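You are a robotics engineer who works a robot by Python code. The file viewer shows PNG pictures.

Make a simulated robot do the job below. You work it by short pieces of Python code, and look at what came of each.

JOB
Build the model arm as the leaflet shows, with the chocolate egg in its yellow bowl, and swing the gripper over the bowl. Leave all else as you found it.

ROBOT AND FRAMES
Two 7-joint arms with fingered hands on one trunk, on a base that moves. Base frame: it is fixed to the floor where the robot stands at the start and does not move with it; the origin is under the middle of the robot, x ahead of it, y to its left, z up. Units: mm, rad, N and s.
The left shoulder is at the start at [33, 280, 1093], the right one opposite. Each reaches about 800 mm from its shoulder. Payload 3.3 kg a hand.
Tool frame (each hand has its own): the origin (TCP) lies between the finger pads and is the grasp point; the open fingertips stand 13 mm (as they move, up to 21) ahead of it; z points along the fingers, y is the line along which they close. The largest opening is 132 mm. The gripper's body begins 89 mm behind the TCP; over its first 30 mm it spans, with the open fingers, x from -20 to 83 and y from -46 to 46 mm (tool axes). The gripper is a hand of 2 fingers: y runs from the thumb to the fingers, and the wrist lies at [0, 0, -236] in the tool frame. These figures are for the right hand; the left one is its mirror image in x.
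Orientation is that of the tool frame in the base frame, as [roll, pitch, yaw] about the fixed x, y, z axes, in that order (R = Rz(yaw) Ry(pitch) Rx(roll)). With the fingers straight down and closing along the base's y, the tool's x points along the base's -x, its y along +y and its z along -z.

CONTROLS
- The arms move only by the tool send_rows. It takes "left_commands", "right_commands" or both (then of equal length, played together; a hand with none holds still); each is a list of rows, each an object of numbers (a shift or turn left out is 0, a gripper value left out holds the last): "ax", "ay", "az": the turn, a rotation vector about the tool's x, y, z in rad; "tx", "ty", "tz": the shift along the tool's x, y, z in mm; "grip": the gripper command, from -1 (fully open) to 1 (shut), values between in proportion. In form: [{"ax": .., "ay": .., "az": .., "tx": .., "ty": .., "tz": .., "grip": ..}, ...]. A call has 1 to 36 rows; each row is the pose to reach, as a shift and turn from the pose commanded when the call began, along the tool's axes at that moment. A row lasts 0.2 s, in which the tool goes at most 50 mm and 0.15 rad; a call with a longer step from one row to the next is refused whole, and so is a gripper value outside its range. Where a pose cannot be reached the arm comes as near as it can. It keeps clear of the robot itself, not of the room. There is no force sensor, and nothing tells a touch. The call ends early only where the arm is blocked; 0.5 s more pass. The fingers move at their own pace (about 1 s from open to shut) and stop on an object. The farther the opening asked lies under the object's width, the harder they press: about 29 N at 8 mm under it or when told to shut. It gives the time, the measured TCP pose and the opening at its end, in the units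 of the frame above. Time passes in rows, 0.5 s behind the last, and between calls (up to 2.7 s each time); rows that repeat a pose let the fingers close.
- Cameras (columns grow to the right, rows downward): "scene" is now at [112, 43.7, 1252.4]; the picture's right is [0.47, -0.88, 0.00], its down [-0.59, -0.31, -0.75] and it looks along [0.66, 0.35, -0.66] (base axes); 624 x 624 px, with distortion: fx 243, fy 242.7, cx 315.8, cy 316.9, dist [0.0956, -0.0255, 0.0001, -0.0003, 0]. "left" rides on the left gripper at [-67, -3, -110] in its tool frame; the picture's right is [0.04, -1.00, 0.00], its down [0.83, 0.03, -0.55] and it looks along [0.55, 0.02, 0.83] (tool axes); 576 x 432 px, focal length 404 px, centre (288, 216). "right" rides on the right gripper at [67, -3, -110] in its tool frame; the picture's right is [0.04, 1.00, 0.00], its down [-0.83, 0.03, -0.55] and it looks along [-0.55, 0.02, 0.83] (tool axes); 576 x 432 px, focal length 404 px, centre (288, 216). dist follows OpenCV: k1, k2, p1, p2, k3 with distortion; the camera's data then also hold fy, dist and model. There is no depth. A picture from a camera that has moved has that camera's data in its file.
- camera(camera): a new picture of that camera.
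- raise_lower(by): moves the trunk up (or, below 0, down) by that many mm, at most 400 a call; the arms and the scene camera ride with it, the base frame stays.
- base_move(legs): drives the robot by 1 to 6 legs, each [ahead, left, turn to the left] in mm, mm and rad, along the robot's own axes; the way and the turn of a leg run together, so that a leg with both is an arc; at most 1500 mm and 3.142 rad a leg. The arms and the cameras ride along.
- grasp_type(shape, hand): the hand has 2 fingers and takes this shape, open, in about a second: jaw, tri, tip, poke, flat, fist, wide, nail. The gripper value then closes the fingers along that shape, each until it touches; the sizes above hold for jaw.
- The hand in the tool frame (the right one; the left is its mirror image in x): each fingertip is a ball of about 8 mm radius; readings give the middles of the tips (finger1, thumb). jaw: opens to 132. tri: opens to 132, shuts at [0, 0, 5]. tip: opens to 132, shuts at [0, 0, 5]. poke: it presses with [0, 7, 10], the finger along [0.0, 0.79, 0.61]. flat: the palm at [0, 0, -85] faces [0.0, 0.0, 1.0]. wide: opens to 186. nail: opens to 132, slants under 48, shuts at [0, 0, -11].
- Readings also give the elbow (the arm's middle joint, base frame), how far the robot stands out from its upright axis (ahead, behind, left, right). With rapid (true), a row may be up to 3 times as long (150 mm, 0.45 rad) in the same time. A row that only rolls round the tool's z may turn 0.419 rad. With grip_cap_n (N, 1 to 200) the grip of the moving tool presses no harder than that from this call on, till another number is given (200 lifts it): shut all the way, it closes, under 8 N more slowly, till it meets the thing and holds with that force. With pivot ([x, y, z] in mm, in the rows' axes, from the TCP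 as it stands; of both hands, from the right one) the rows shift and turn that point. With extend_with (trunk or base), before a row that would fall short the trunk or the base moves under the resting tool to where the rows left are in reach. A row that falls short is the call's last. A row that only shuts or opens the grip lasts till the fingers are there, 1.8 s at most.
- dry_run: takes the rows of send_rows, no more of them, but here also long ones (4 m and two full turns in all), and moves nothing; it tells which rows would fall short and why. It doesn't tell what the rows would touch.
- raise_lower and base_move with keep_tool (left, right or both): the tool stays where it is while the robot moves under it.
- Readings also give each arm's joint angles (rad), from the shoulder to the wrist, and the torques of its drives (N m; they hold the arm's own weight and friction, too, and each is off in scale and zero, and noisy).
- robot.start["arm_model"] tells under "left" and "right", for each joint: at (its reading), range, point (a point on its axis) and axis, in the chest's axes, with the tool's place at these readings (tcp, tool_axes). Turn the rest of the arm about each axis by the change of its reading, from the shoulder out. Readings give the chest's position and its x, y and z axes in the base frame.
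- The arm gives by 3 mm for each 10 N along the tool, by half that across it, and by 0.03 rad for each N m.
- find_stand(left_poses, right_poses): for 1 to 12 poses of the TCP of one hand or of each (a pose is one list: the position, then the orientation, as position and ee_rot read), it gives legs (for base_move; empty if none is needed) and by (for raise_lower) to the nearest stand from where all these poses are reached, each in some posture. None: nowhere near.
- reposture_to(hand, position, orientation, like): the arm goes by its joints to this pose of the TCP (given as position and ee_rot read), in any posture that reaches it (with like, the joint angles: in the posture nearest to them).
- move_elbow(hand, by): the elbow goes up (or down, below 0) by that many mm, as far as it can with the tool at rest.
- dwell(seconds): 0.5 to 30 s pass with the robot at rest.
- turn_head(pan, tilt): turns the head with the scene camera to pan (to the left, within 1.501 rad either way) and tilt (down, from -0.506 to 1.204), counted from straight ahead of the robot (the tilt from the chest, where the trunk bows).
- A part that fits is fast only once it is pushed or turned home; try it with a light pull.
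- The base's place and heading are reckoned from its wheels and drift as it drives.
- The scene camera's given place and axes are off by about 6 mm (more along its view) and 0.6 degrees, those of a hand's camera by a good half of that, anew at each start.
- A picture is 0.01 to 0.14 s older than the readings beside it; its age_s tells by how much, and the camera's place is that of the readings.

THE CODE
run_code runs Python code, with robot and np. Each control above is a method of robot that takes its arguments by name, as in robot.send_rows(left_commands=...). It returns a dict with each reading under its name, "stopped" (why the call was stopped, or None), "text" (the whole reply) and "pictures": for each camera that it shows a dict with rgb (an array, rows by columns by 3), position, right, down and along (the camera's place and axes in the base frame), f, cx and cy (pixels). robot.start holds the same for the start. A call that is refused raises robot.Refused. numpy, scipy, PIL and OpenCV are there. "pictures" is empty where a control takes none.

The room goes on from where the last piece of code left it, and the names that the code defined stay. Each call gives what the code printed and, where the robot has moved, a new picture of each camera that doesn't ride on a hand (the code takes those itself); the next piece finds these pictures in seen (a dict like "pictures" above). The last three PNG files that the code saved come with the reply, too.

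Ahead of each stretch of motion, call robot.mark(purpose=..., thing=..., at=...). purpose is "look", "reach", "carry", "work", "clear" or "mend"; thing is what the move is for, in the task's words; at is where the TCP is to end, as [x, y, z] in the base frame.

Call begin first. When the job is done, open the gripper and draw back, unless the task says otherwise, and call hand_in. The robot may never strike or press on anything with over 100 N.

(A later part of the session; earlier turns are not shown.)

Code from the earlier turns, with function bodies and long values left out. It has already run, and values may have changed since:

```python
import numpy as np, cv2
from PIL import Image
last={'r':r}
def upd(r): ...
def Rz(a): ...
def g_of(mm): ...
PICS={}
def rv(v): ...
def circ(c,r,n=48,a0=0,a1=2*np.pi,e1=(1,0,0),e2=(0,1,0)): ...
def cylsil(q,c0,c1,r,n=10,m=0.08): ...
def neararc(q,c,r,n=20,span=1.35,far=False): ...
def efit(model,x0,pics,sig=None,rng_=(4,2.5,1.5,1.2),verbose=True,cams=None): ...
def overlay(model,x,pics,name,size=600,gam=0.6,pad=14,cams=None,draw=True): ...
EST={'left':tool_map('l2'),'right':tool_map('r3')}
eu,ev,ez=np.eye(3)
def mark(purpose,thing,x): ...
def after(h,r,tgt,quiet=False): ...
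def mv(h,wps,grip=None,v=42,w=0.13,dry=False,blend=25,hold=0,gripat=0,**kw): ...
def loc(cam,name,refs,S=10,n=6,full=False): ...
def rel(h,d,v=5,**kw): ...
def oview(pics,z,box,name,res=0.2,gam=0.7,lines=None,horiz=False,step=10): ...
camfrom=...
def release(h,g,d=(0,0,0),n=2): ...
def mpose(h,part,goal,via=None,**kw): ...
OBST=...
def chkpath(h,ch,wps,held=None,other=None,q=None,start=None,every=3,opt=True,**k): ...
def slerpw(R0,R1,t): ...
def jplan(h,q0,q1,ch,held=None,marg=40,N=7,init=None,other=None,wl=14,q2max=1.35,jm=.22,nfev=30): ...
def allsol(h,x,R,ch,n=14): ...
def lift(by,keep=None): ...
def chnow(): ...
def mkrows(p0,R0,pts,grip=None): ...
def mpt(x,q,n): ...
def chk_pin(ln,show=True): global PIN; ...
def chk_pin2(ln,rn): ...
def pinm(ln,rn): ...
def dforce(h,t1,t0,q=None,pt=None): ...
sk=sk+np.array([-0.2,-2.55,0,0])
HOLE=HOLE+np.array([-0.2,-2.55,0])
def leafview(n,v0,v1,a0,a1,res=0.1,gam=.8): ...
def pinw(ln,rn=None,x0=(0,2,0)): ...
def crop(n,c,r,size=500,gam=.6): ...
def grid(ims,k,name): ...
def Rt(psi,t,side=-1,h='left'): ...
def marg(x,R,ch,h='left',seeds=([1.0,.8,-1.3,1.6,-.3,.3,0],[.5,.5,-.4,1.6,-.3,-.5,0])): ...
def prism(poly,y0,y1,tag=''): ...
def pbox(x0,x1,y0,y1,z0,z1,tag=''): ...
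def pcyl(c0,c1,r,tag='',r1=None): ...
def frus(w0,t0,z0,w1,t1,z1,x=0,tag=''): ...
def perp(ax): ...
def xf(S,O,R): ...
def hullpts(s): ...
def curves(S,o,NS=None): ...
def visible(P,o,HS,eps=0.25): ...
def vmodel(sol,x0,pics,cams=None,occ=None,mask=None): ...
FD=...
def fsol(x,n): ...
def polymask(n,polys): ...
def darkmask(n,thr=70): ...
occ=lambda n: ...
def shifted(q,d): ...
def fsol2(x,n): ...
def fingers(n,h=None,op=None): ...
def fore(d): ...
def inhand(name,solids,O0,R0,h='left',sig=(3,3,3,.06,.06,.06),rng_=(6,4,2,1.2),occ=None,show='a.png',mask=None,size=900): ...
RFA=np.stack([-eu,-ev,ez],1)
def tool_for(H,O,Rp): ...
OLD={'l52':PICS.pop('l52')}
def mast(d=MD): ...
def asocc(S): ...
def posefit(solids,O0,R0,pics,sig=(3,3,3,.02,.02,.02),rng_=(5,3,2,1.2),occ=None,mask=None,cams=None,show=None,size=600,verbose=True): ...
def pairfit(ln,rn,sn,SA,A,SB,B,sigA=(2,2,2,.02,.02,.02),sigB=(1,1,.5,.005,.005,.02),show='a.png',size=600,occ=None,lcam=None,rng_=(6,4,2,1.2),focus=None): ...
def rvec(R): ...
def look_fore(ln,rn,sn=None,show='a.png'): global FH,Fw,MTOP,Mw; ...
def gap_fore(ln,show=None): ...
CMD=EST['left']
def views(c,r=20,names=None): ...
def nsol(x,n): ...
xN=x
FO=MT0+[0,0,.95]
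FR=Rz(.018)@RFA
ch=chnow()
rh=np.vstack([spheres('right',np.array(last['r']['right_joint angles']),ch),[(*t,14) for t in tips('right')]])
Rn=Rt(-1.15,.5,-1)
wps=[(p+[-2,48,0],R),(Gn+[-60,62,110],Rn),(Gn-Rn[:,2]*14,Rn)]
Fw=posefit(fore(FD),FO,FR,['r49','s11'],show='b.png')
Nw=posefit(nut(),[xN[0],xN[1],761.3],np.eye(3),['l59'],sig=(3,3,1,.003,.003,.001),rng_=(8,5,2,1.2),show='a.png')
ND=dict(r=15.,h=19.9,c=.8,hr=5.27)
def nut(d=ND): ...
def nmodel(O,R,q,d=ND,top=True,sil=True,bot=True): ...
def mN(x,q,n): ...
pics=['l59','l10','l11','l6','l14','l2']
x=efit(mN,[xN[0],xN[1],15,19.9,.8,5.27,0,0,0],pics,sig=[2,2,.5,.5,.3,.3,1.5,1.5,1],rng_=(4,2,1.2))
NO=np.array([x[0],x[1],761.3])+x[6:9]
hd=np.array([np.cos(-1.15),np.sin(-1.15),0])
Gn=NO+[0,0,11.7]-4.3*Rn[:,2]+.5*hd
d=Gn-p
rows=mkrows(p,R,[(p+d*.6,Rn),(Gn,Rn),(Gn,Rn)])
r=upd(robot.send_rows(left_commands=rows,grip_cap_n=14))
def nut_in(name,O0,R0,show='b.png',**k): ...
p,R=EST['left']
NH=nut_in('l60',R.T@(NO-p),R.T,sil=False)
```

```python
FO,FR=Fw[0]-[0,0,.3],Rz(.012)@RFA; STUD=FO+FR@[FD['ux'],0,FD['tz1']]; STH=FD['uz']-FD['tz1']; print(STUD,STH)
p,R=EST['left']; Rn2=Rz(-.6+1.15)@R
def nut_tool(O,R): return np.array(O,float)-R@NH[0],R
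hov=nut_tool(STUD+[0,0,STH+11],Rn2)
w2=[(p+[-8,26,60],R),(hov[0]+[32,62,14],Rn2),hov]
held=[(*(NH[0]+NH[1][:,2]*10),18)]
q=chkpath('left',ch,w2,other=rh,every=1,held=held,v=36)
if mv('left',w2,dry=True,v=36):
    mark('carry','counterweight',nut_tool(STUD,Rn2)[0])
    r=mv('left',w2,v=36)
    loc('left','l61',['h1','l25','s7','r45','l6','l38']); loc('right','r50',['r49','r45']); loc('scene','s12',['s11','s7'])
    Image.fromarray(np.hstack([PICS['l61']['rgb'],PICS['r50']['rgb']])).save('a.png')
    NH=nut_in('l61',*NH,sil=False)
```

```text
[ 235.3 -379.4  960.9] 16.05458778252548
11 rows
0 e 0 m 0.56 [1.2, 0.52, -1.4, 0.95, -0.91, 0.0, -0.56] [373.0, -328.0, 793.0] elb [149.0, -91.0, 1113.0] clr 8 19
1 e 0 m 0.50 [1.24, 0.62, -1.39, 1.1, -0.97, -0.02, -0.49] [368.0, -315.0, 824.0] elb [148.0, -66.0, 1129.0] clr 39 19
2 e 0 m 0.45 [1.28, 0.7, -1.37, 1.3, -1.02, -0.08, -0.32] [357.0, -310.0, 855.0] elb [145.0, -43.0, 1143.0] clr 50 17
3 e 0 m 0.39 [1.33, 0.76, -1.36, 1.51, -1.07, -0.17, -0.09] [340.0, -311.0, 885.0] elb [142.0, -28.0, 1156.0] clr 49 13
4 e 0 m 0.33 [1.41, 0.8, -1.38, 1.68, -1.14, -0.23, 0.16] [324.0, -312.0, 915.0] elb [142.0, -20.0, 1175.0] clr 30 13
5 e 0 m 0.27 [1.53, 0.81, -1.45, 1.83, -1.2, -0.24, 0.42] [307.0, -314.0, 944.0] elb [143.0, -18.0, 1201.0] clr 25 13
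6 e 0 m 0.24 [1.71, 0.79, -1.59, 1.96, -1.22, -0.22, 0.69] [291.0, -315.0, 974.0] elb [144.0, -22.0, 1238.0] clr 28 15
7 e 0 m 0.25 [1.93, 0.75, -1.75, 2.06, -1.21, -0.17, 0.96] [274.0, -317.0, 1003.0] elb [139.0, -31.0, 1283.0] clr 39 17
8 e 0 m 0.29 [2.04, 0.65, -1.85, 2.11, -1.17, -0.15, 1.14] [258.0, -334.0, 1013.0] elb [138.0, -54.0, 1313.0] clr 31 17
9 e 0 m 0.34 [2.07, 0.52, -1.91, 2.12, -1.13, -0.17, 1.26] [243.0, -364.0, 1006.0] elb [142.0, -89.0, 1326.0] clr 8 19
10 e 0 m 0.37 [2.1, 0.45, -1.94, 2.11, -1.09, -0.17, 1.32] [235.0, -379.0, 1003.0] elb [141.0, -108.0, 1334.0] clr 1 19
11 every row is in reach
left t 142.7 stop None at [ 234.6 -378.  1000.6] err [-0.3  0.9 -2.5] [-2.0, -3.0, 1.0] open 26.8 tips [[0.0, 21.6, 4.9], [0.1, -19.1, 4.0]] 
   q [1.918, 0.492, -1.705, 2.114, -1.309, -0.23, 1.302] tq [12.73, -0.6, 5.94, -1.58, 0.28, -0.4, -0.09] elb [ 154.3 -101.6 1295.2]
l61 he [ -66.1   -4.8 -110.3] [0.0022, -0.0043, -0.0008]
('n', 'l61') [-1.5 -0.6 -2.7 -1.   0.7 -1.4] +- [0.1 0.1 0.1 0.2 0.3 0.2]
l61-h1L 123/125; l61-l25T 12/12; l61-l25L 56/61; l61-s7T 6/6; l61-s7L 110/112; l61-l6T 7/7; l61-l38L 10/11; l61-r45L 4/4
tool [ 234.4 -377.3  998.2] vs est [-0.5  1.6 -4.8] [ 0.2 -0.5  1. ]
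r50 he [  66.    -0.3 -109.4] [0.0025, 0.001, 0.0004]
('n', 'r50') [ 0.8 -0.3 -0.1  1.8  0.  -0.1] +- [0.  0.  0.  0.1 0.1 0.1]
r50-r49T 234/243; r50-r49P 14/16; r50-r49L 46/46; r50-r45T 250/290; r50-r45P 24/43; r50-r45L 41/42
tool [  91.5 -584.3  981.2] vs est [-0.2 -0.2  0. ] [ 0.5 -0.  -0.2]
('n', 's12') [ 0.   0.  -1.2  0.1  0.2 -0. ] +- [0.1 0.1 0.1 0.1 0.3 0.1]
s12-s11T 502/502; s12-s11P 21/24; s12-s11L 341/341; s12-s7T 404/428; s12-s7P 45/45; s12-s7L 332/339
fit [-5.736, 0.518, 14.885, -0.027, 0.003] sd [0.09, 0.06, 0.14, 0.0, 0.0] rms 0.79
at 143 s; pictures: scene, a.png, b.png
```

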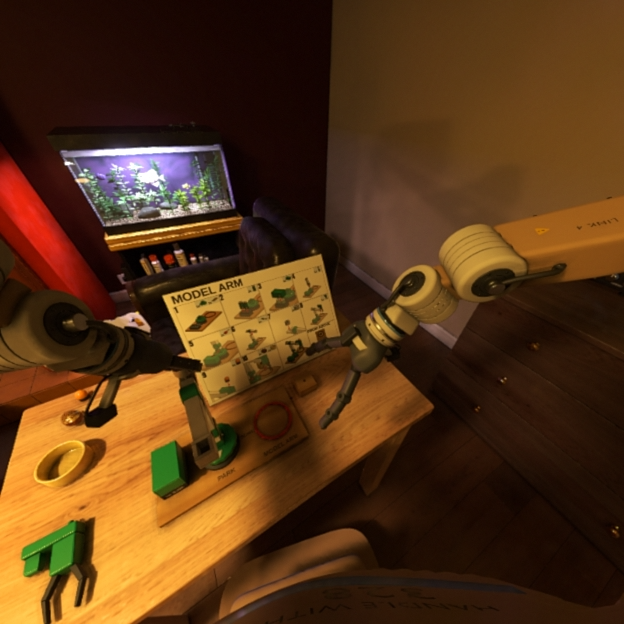

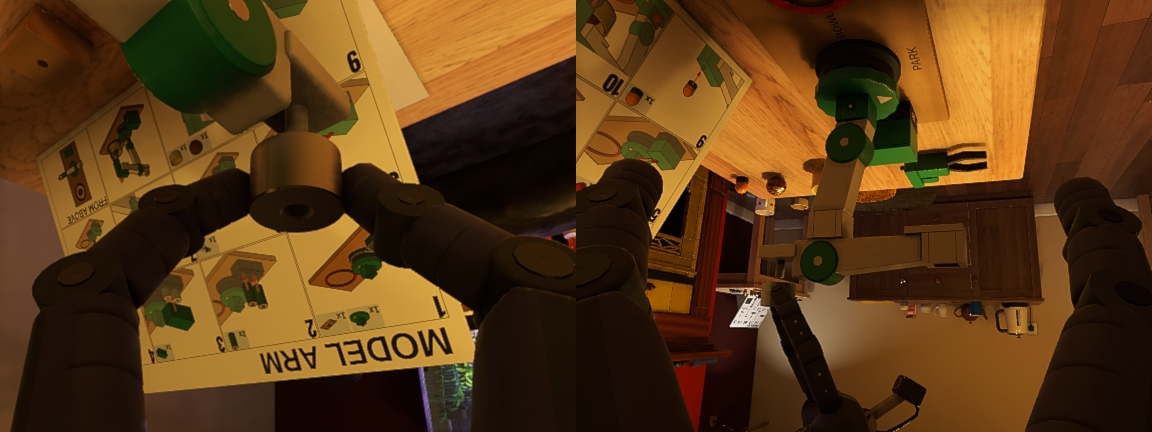

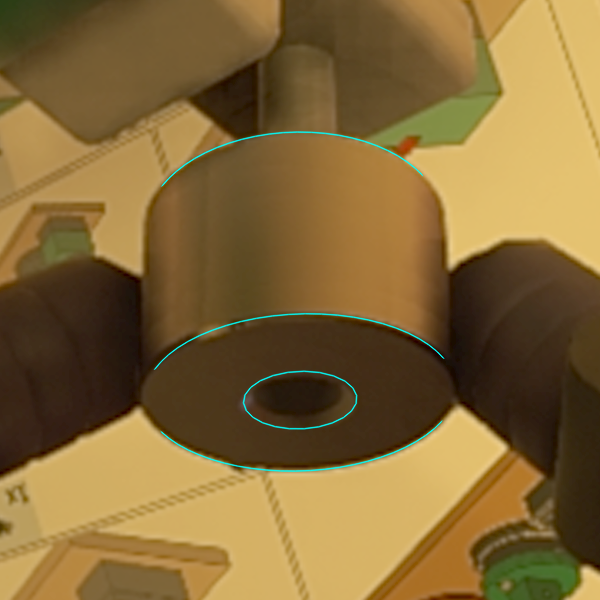

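```python
def stud_nut(ln,rn,N0,S0,show='a.png',top=True,sbot=True):
    pics=[ln,rn]
    def m(x,q,n):
        dl=x[9:12] if n==ln else 0; O=x[:3]+dl; R=rv([x[3],x[4],0]); S=x[5:8]+dl; ur=x[8]
        if n==ln: out=nmodel(O,R,q,sil=False)+cylsil(q,O+R[:,2]*1,O+R[:,2]*5,ND['r'],n=5)
        else: out=cylsil(q,O+R[:,2]*.5,O+R[:,2]*5,ND['r'],n=6)+[neararc(q,O+[0,0,.3],ND['r']-.3,16,1.0)]
        hgt=min(STH-1.2,(N0[2]-S0[2])-(9 if n==ln else 2))
        if hgt>3: out+=cylsil(q,S+[0,0,.8],S+[0,0,hgt],ur,n=10)
        if sbot: out.append(neararc(q,S,ur,10,1.0))
        return out
    x=efit(m,np.r_[N0,0,0,S0,3.6,0,0,0],pics,sig=[2,2,2,.02,.02,1,1,.5,.3,1,1,1],rng_=(3,2,1.2),verbose=False)
    overlay(m,x,pics,show,size=700,gam=.45,pad=20)
    print('nut',np.round(x[:5],3).tolist(),'stud',np.round(x[5:9],2).tolist(),'dl',x[9:].round(2).tolist(),'nut-stud',np.round(x[:3]-x[5:8],2).tolist()); return x
p,R=EST['left']; N0=p+R@NH[0]; print(N0,R@NH[1][:,2])
Fw2=posefit(fore(FD),FO,FR,['l61','r50','s12','r49'],show='b.png',sig=(1,1,1,.01,.01,.01),rng_=(3,2,1.2),occ=lambda n:xf(nut(),N0,np.eye(3))+xf(mast(),sk[:3],Rz(.018)))
S0=Fw2[0]+Fw2[1]@[FD['ux'],0,FD['tz1']]; print(S0)
x=stud_nut('l61','r50',N0,S0)
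```

```text
[ 235.8 -378.9  982.4] [-0.  0.  1.]
fit [187.387, -379.651, 946.975, 0.013, -0.006, 0.007] sd [0.02, 0.04, 0.02, 0.0, 0.0, 0.0] rms 0.8
[ 235.2 -378.9  961.4]
nut [235.148, -378.677, 982.534, -0.025, -0.024] stud [235.65, -378.17, 961.89, 4.02] dl [0.7, -0.19, -0.12] nut-stud [-0.5, -0.51, 20.64]
at 143 s; pictures: b.png, a.png
```

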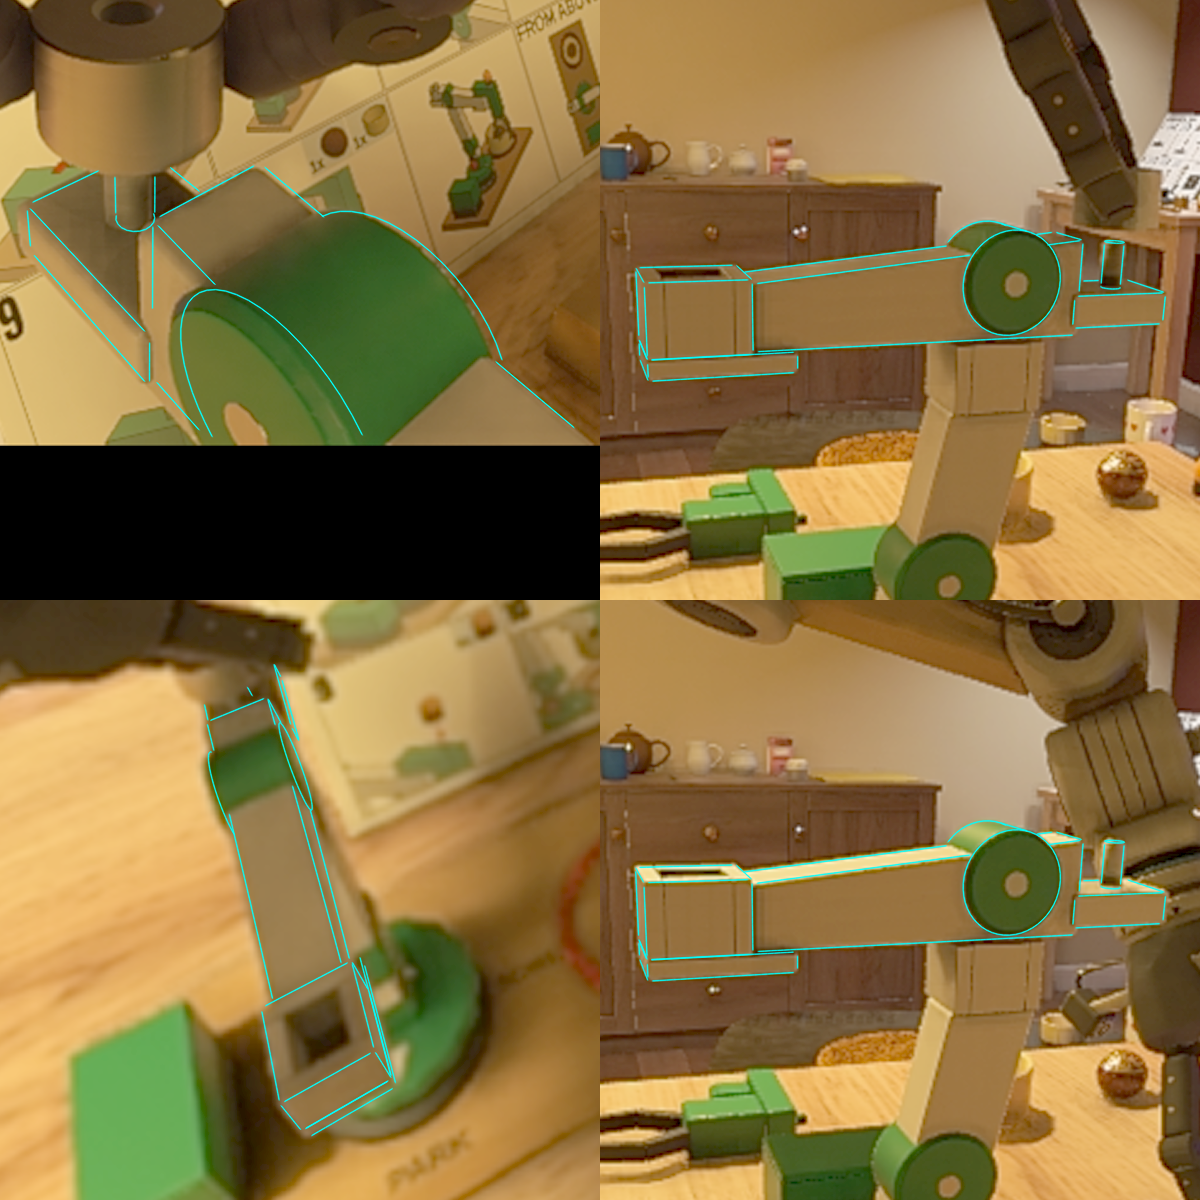

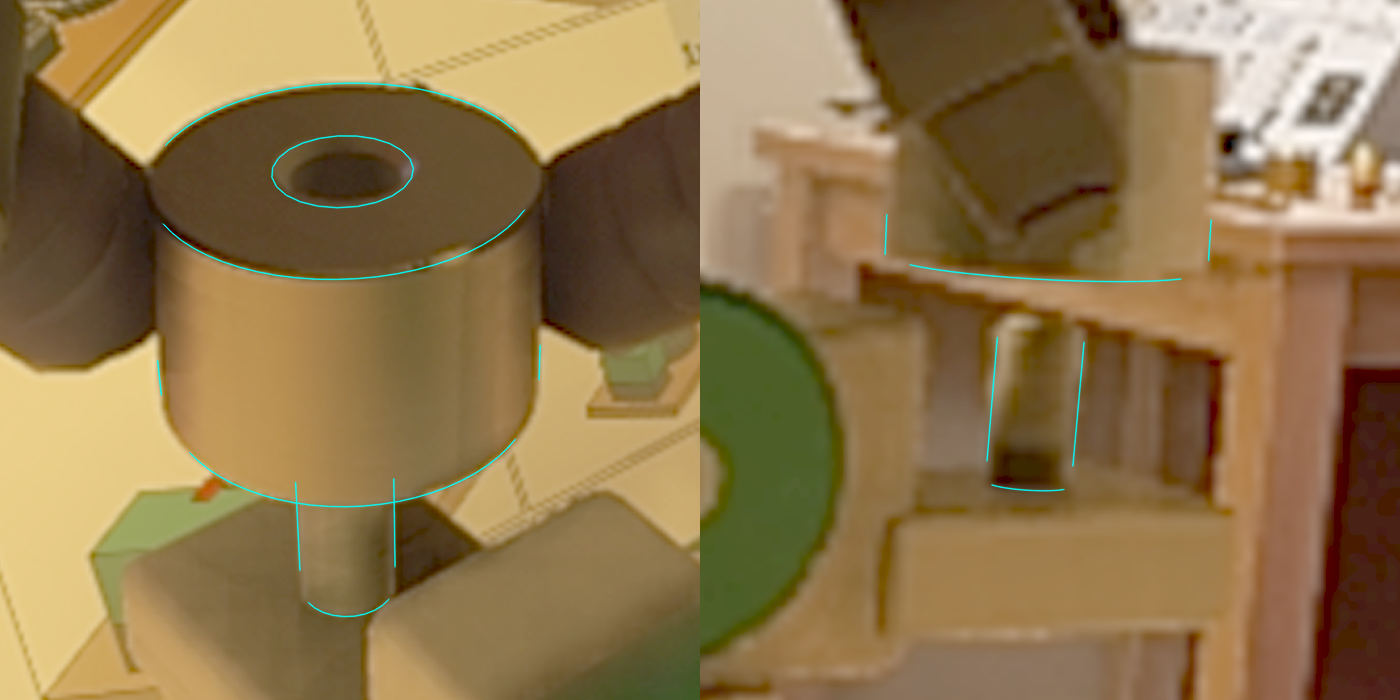

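```python
ax=(R@NH[1])[:,2]; ax2=rv([x[3],x[4],0])[:,2]; print(ax.round(3).tolist(),ax2.round(3).tolist())
axm=(ax+ax2)/2; D=rv(np.cross(axm,ez)); t61=last['r']['left_joint torques']
Nw=(x[:3].copy(),np.eye(3)); S0=x[5:8].copy()
r=mpose('left',Nw,(S0+[-.1,-.1,8.5],D),via=[(S0+[-.1,-.1,17.5],D)],v=4,blend=1)
print(dforce('left',r['left_joint torques'],t61)); CMD=EST['left']
loc('left','l62',['l61','h1','l25']); loc('right','r51',['r50','r45'])
NH=nut_in('l62',*NH,sil=False,show='b.png'); p,R=EST['left']; N0=p+R@NH[0]; print(N0,(R@NH[1][:,2]).round(3).tolist())
x=stud_nut('l62','r51',N0,S0,sbot=False)
```

```text
[-0.025, 0.025, 0.999] [-0.024, 0.025, 0.999]
left t 143.9 stop None at [ 236.3 -377.5  989.1] err [ 1.1 -0.2  3. ] [1.0, -3.0, -3.0] open 26.8 tips [[0.7, 20.2, 5.3], [0.1, -19.1, 4.0]] 
   q [1.948, 0.459, -1.787, 2.077, -1.25, -0.204, 1.29] tq [12.7, 0.28, 5.74, -1.27, 0.34, -0.38, -0.09] elb [ 157.6 -109.1 1301.6]
(array([-0.2,  0.3, -0. ]), array([ 0. ,  0.8, -0.1,  0.2,  0.1, -0. ,  0. ]))
l62 he [ -68.1   -2.6 -110.3] [0.0024, -0.0004, -0.0015]
('n', 'l62') [-0.2 -1.  -0.8  1.1  1.6  0.7] +- [0.1 0.  0.1 0.1 0.2 0.1]
l62-l61T 33/37; l62-l61L 113/129; l62-h1L 115/120; l62-l25T 9/9; l62-l25L 39/45
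tool [ 235.1 -377.7  987.8] vs est [-0.1 -0.5  1.7] [ 3.  -2.2 -0.3]
r51 he [  66.    -0.2 -109.4] [0.0024, 0.0011, 0.0003]
('n', 'r51') [ 0.9 -0.3 -0.1  1.8 -0.  -0.2] +- [0.  0.  0.  0.1 0.1 0.1]
r51-r50T 314/319; r51-r50P 49/49; r51-r50L 47/47; r51-r45T 242/287; r51-r45P 25/42; r51-r45L 43/44
tool [  91.6 -584.3  981.1] vs est [ 0.   0.1 -0. ] [-0.  -0.   0.1]
fit [-5.677, 0.32, 14.897, -0.003, -0.006] sd [0.11, 0.07, 0.17, 0.0, 0.0] rms 0.82
[ 236.4 -378.8  971.9] [-0.009, -0.003, 1.0]
nut [237.653, -379.46, 971.72, 0.002, -0.01] stud [235.33, -377.95, 961.89, 3.27] dl [-1.24, 0.6, 0.15] nut-stud [2.32, -1.51, 9.83]
at 144 s; pictures: scene, b.png, a.png
```

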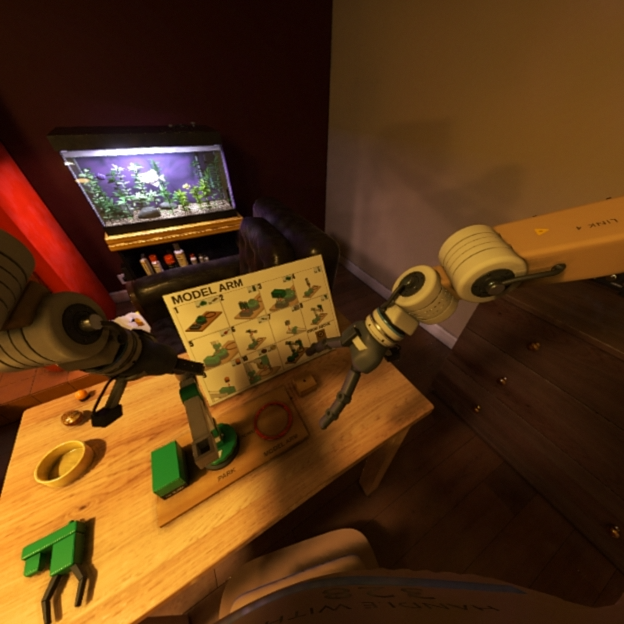

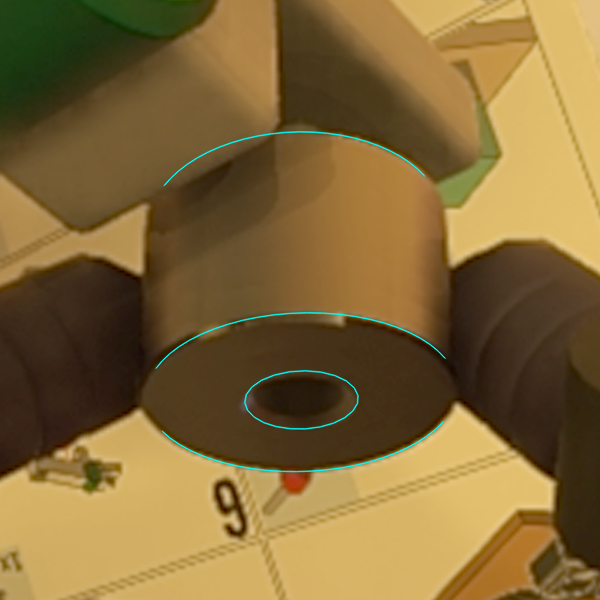

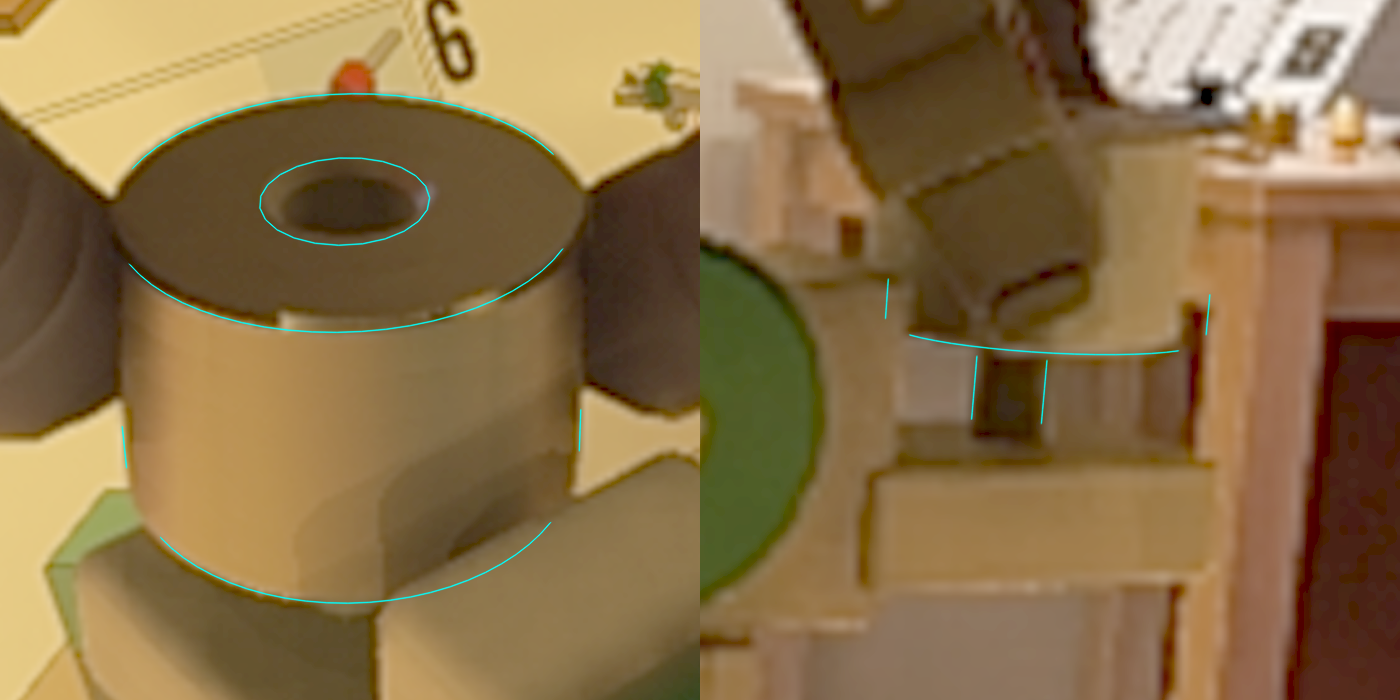

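```python
mark('work','counterweight (press home on the stud)',EST['left'][0]-[0,0,10.5])
t62=last['r']['left_joint torques']; z62=EST['left'][0][2]
r=rel('left',[0,0,-14.5],v=5); CMD=EST['left']; print(dforce('left',r['left_joint torques'],t62))
def nutchk(ln,rn):
    global NH
    loc('left',ln,['l62','l61','h1']); loc('right',rn,['r50','r45'])
    NH=nut_in(ln,*NH,sil=False,bot=False,show='b.png'); p,R=EST['left']; N0=p+R@NH[0]; print('nut bottom',N0,(R@NH[1][:,2]).round(3).tolist())
    grid([crop(ln,S0+[0,0,10],28,600,.45),crop(rn,S0+[0,0,10],28,600,.45)],2,'a.png')
nutchk('l63','r52')
```

```text
left t 145.0 stop None at [ 236.7 -378.5  977.9] err [ 1.6 -0.8  4.6] [-0.0, -1.0, 2.0] open 27.2 tips [[0.7, 20.2, 5.3], [-0.5, -19.6, 4.4]] 
   q [1.92, 0.454, -1.799, 2.072, -1.239, -0.239, 1.286] tq [11.15, -1.29, 5.32, -0.73, 1.02, 0.07, -0.12] elb [ 154.2 -108.2 1292.8]
(array([-0.9, -2.7, -4.2]), array([ 0.2, -0.5, -0.1, -0. , -0. , -0. , -0. ]))
l63 he [ -68.2   -1.9 -110.6] [0.0006, 0.0017, -0.0004]
('n', 'l63') [ 0.1  0.4 -1.1 -0.1  1.2 -0.3] +- [0.1 0.  0.1 0.1 0.2 0.1]
l63-l62T 37/45; l63-l62L 120/131; l63-l61T 32/36; l63-l61L 103/110; l63-h1L 118/122
tool [ 235.  -378.4  977. ] vs est [-0.1 -0.7  3.7] [-1.1 -1.7  1.1]
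r52 he [  66.    -0.2 -109.4] [0.0027, 0.0014, 0.0001]
('n', 'r52') [ 0.9 -0.4 -0.   1.7 -0.  -0.2] +- [0.  0.  0.  0.1 0.1 0.1]
r52-r50T 282/307; r52-r50P 49/49; r52-r50L 46/48; r52-r45T 256/284; r52-r45P 25/33; r52-r45L 45/48
tool [  91.4 -583.9  981.4] vs est [-0.2  0.4  0.2] [-0.5 -0.2 -0. ]
fit [-6.113, 0.011, 13.229, 0.012, 0.013] sd [0.33, 0.07, 0.44, 0.0, 0.0] rms 0.41
nut bottom [ 235.5 -378.6  962.4] [0.006, -0.005, 1.0]
at 145 s; pictures: scene, b.png, a.png
```

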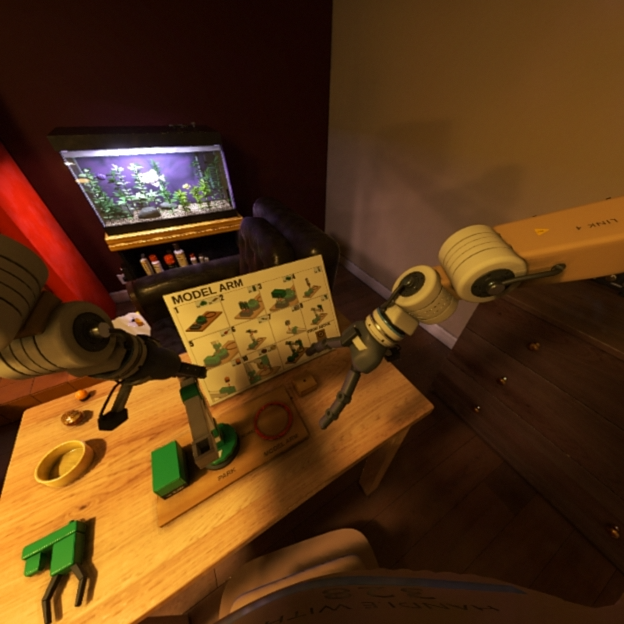

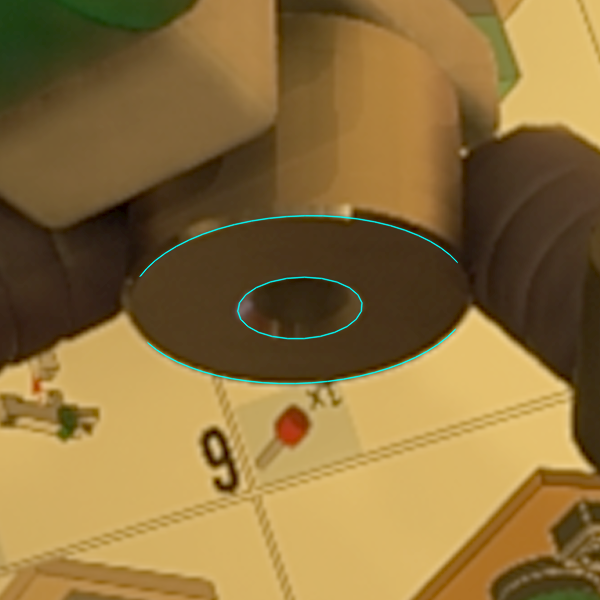

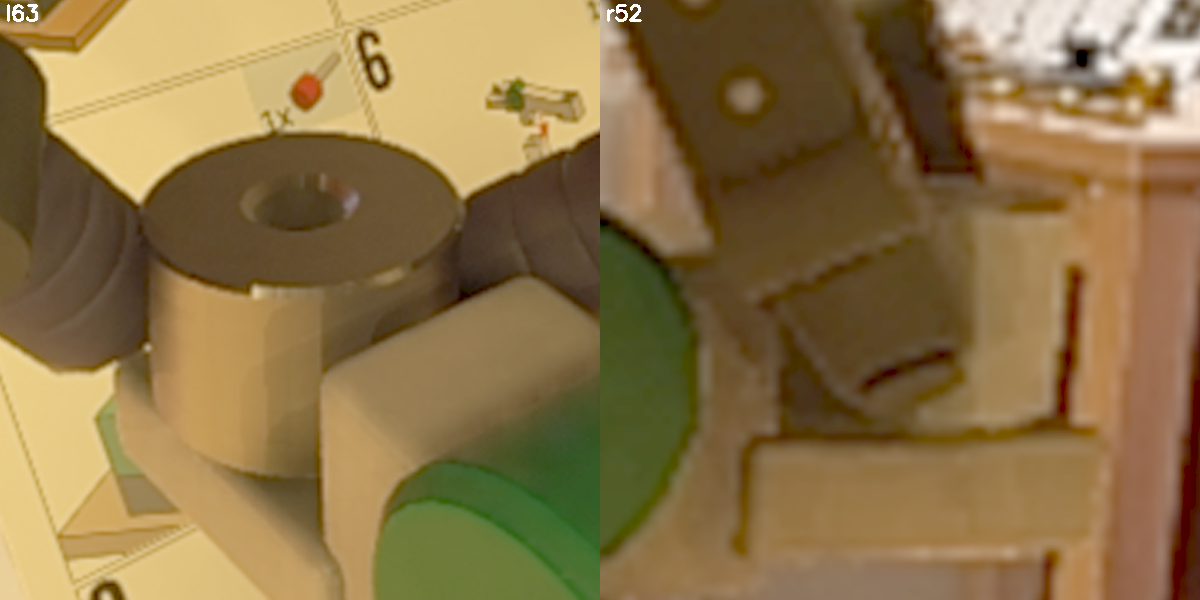

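```python
EST['left']=CMD
r=rel('left',[0,0,-3.5],v=5); CMD=EST['left']; print(dforce('left',r['left_joint torques'],t62))
nutchk('l64','r53'); a64=np.array(Image.open('a.png'))
EST['left']=CMD
mark('work','counterweight (light pull to check it holds)',CMD[0]+[0,0,8])
r=rel('left',[0,0,10],v=5); CMD=EST['left']; print(dforce('left',r['left_joint torques'],t62))
nutchk('l65','r54'); Image.fromarray(np.vstack([a64,np.array(Image.open('a.png'))])).save('a.png')
```

```text
left t 145.5 stop None at [ 236.6 -379.7  976.6] err [ 1.5 -2.   6.8] [-1.0, -4.0, 2.0] open 27.6 tips [[0.2, 18.8, 3.6], [-0.5, -19.6, 4.4]] 
   q [1.915, 0.45, -1.801, 2.07, -1.237, -0.248, 1.286] tq [8.05, -1.25, 3.49, -0.13, 1.09, 0.6, -0.05] elb [ 154.3 -113.1 1293.3]
(array([ -0.1,  -4. , -12. ]), array([ 0. ,  0.1, -0.1,  0.2,  0. , -0.1,  0. ]))
l64 he [ -69.2   -3.5 -110.8] [0.0011, 0.0002, -0.0014]
('n', 'l64') [ 0.1 -0.9 -0.9 -1.2 -0.1 -1.1] +- [0.1 0.  0.1 0.1 0.2 0.1]
l64-l62T 36/42; l64-l62L 118/128; l64-l61T 32/38; l64-l61L 105/116; l64-h1L 113/116
tool [ 235.1 -378.9  975.6] vs est [-0.  -1.2  5.9] [-2.4 -4.8  1.8]
r53 he [  66.    -0.2 -109.5] [0.0028, 0.0014, 0.0]
('n', 'r53') [ 0.9 -0.3 -0.1  1.7  0.  -0.3] +- [0.  0.  0.  0.1 0.1 0.1]
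r53-r50T 275/311; r53-r50P 44/48; r53-r50L 46/47; r53-r45T 247/278; r53-r45P 40/46; r53-r45L 44/46
tool [  91.2 -583.8  981.4] vs est [-0.2  0.1  0. ] [-0.1 -0.  -0.1]
fit [-6.984, -0.551, 10.806, -0.018, -0.008] sd [0.39, 0.07, 0.52, 0.0, 0.0] rms 0.75
nut bottom [ 234.4 -377.6  962.8] [-0.013, 0.008, 1.0]
left t 146.3 stop None at [ 236.1 -378.1  979.5] err [ 0.9 -0.4 -0.3] [0.0, 0.0, 2.0] open 27.5 tips [[0.4, 20.2, 4.4], [-0.5, -19.6, 4.4]] 
   q [1.922, 0.452, -1.794, 2.07, -1.246, -0.229, 1.288] tq [16.44, -0.44, 8.9, -1.45, 0.96, -1.06, 0.01] elb [ 155.4 -109.5 1294.3]
(array([-2.1, -0.5, 10.2]), array([ 0. , -0.6,  0. ,  0. , -0.1, -0. ,  0.1]))
l65 he [ -68.1   -1.1 -109.8] [-0.0011, -0.0018, -0.0014]
('n', 'l65') [ 0.7  0.4 -0.7  1.6  0.1 -1. ] +- [0.1 0.  0.1 0.1 0.2 0.1]
l65-l62T 38/47; l65-l62L 119/125; l65-l61T 33/38; l65-l61L 100/113; l65-h1L 111/113
tool [ 234.8 -378.8  977.9] vs est [-0.3 -1.  -1.9] [1.5 2.  0.6]
r54 he [  65.9    0.  -109.5] [0.0043, 0.0015, 0.0004]
('n', 'r54') [ 1.  -0.5 -0.3  2.1 -0.   0. ] +- [0.  0.  0.  0.1 0.1 0.1]
r54-r50T 286/316; r54-r50P 48/49; r54-r50L 45/47; r54-r45T 229/282; r54-r45P 39/46; r54-r45L 43/46
tool [  91.9 -584.1  981. ] vs est [ 0.7 -0.3 -0.4] [0.6 0.7 0.5]
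fit [-7.128, -0.376, 13.561, 0.016, 0.005] sd [0.32, 0.07, 0.44, 0.0, 0.0] rms 0.4
nut bottom [ 234.8 -378.1  962.6] [0.007, -0.007, 1.0]
at 146 s; pictures: scene, b.png, a.png
```

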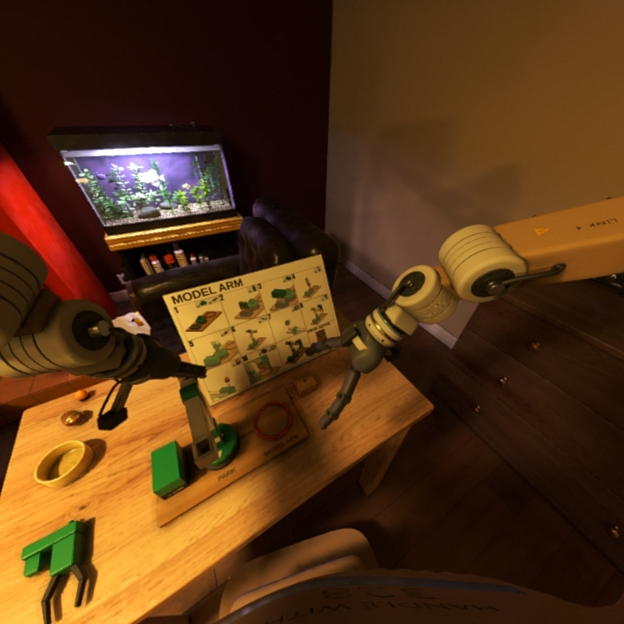

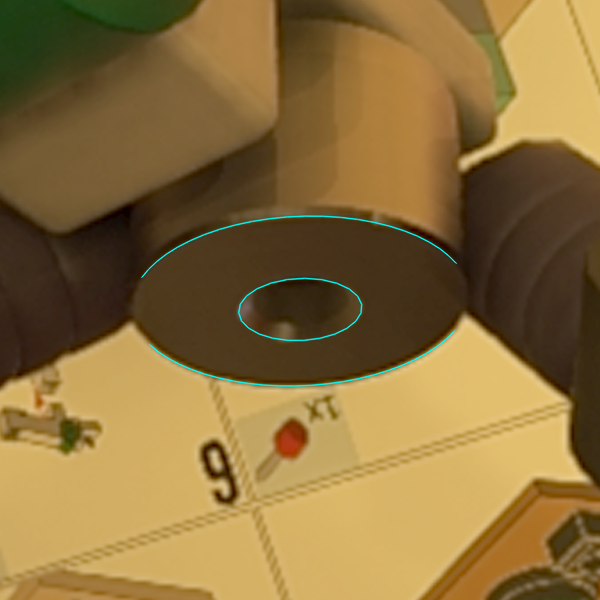

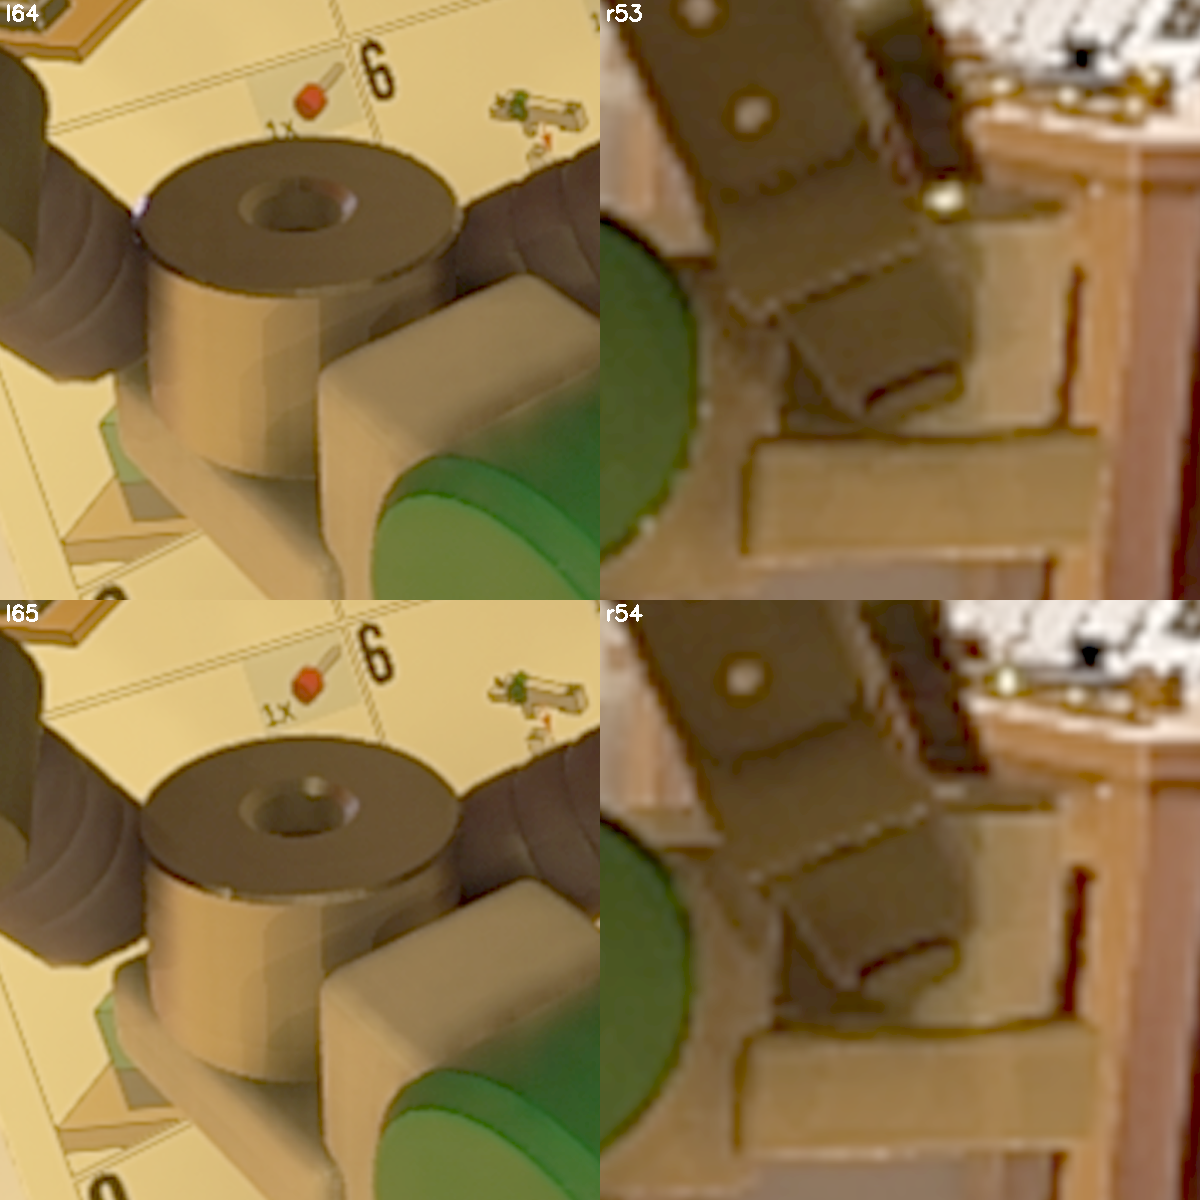

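```python
for rn in ('r50','r53','r54'):
    S=mast(); a=posefit(S[:3],sk[:3],Rz(.018),[rn],sig=(1,.05,1,.002,.02,.002),rng_=(3,2,1.2),verbose=False,occ=lambda n:xf(fore(FD),FO,FR))
    b=posefit(S[3:],sk[:3],Rz(.018),[rn],sig=(1,.05,1,.002,.02,.002),rng_=(3,2,1.2),verbose=False,occ=lambda n:xf(S[:3],sk[:3],np.eye(3)))
    print(rn,'mast',a[0].round(2).tolist(),rvec(a[1]),'socket',b[0].round(2).tolist(),rvec(b[1]))
grid([crop(n,HOLE+[0,-22,0],26,500,.45) for n in ('r45','r53','r54')]+[crop(n,HOLE+[0,0,0],40,500,.45) for n in ('s7','s11','s12')],3,'a.png')
```

```text
r50 mast [167.94, -379.69, 837.0] [-0.002, 0.006, 0.022] socket [168.11, -379.68, 838.72] [-0.002, 0.022, 0.017]
r53 mast [167.97, -379.69, 836.94] [-0.003, 0.006, 0.019] socket [168.05, -379.68, 838.8] [-0.001, 0.021, 0.015]
r54 mast [167.93, -379.68, 836.89] [-0.003, 0.005, 0.019] socket [168.08, -379.68, 838.6] [-0.002, 0.027, 0.016]
at 146 s; pictures: a.png
```

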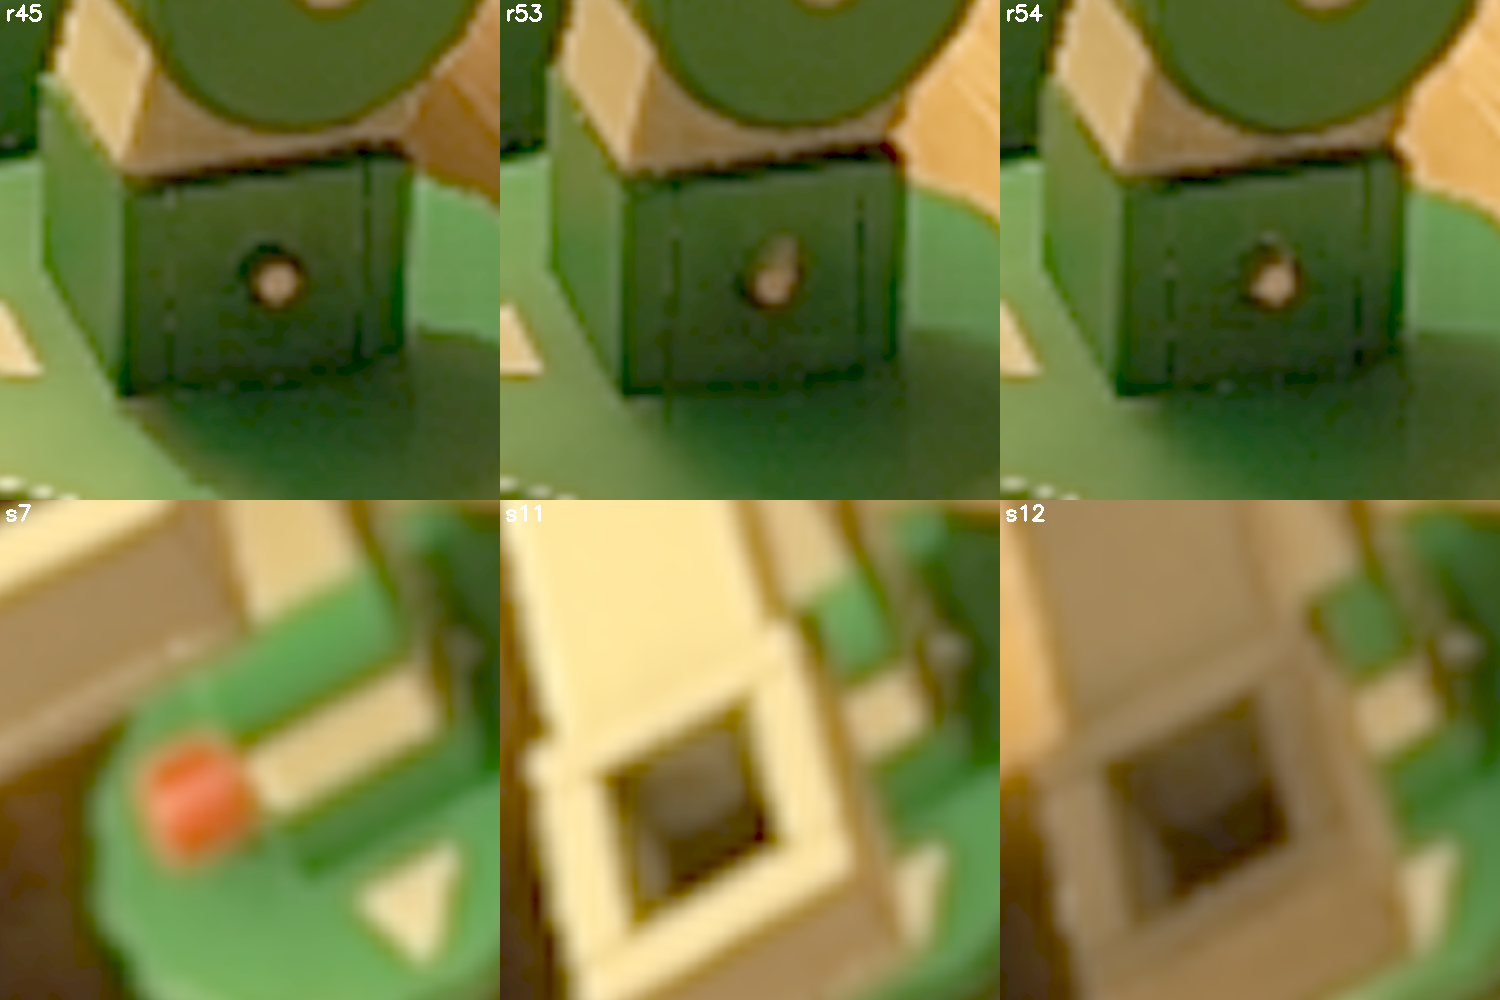

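```python
EST['left']=CMD; p,R=CMD
mark('clear','counterweight',p+[-15,10,45])
r=release('left',g_of(46),d=(0,0,-2.7)); EST['left']=(p-[0,0,2.7],R)
OBST['nut']=[(235.5,-378.6,972,19)]
cG=np.array([125,-108,776.]); vs=views(cG); print(vs)
sel=[n for n in vs if n[0]=='l'][:8]+['r49','s3','s4','s11']
grid([crop(n,cG,80,size=375) for n in sel],4,'a.png')
oview(['s11','s3'],789,(40,195,-160,-50),'b.png',res=.17,horiz=True)
```

```text
left t 147.2 stop None at [ 235.7 -379.1  981.2] err [ 0.6 -1.4  1.4] [-1.0, -2.0, 3.0] open 44.4 tips [[-0.1, 29.3, 5.6], [-0.2, -31.2, 3.8]] 
   q [1.922, 0.454, -1.792, 2.072, -1.244, -0.232, 1.286] tq [12.93, -0.62, 5.45, -0.66, 0.09, -0.19, 0.0] elb [ 155.4 -109.5 1294.3]
['l3', 'l2', 'r0', 'r10', 'r11', 'r12', 'r13', 'r14', 'r15', 'r16', 'r17', 'r2', 'r20', 'r21', 'r22', 'r23', 'r24', 'r25', 'r26', 'r27', 'r18', 'r19', 'r3', 'r4', 'r5', 'r6', 'r7', 'r8', 'r9', 'r28', 'r45', 'r46', 'r47', 'r48', 'r49', 'r50', 'r51', 'r52', 'r53', 'r54', 's11', 's12', 's10', 's7', 's8', 's9', 's3', 'r29', 'r30', 'r31', 'r32', 'r33', 'r34', 'r35', 'r36', 'r37', 'r38', 'r39', 'r40', 'r41', 'r42', 'r43', 'r44', 's2']
at 147 s; pictures: scene, a.png, b.png
```

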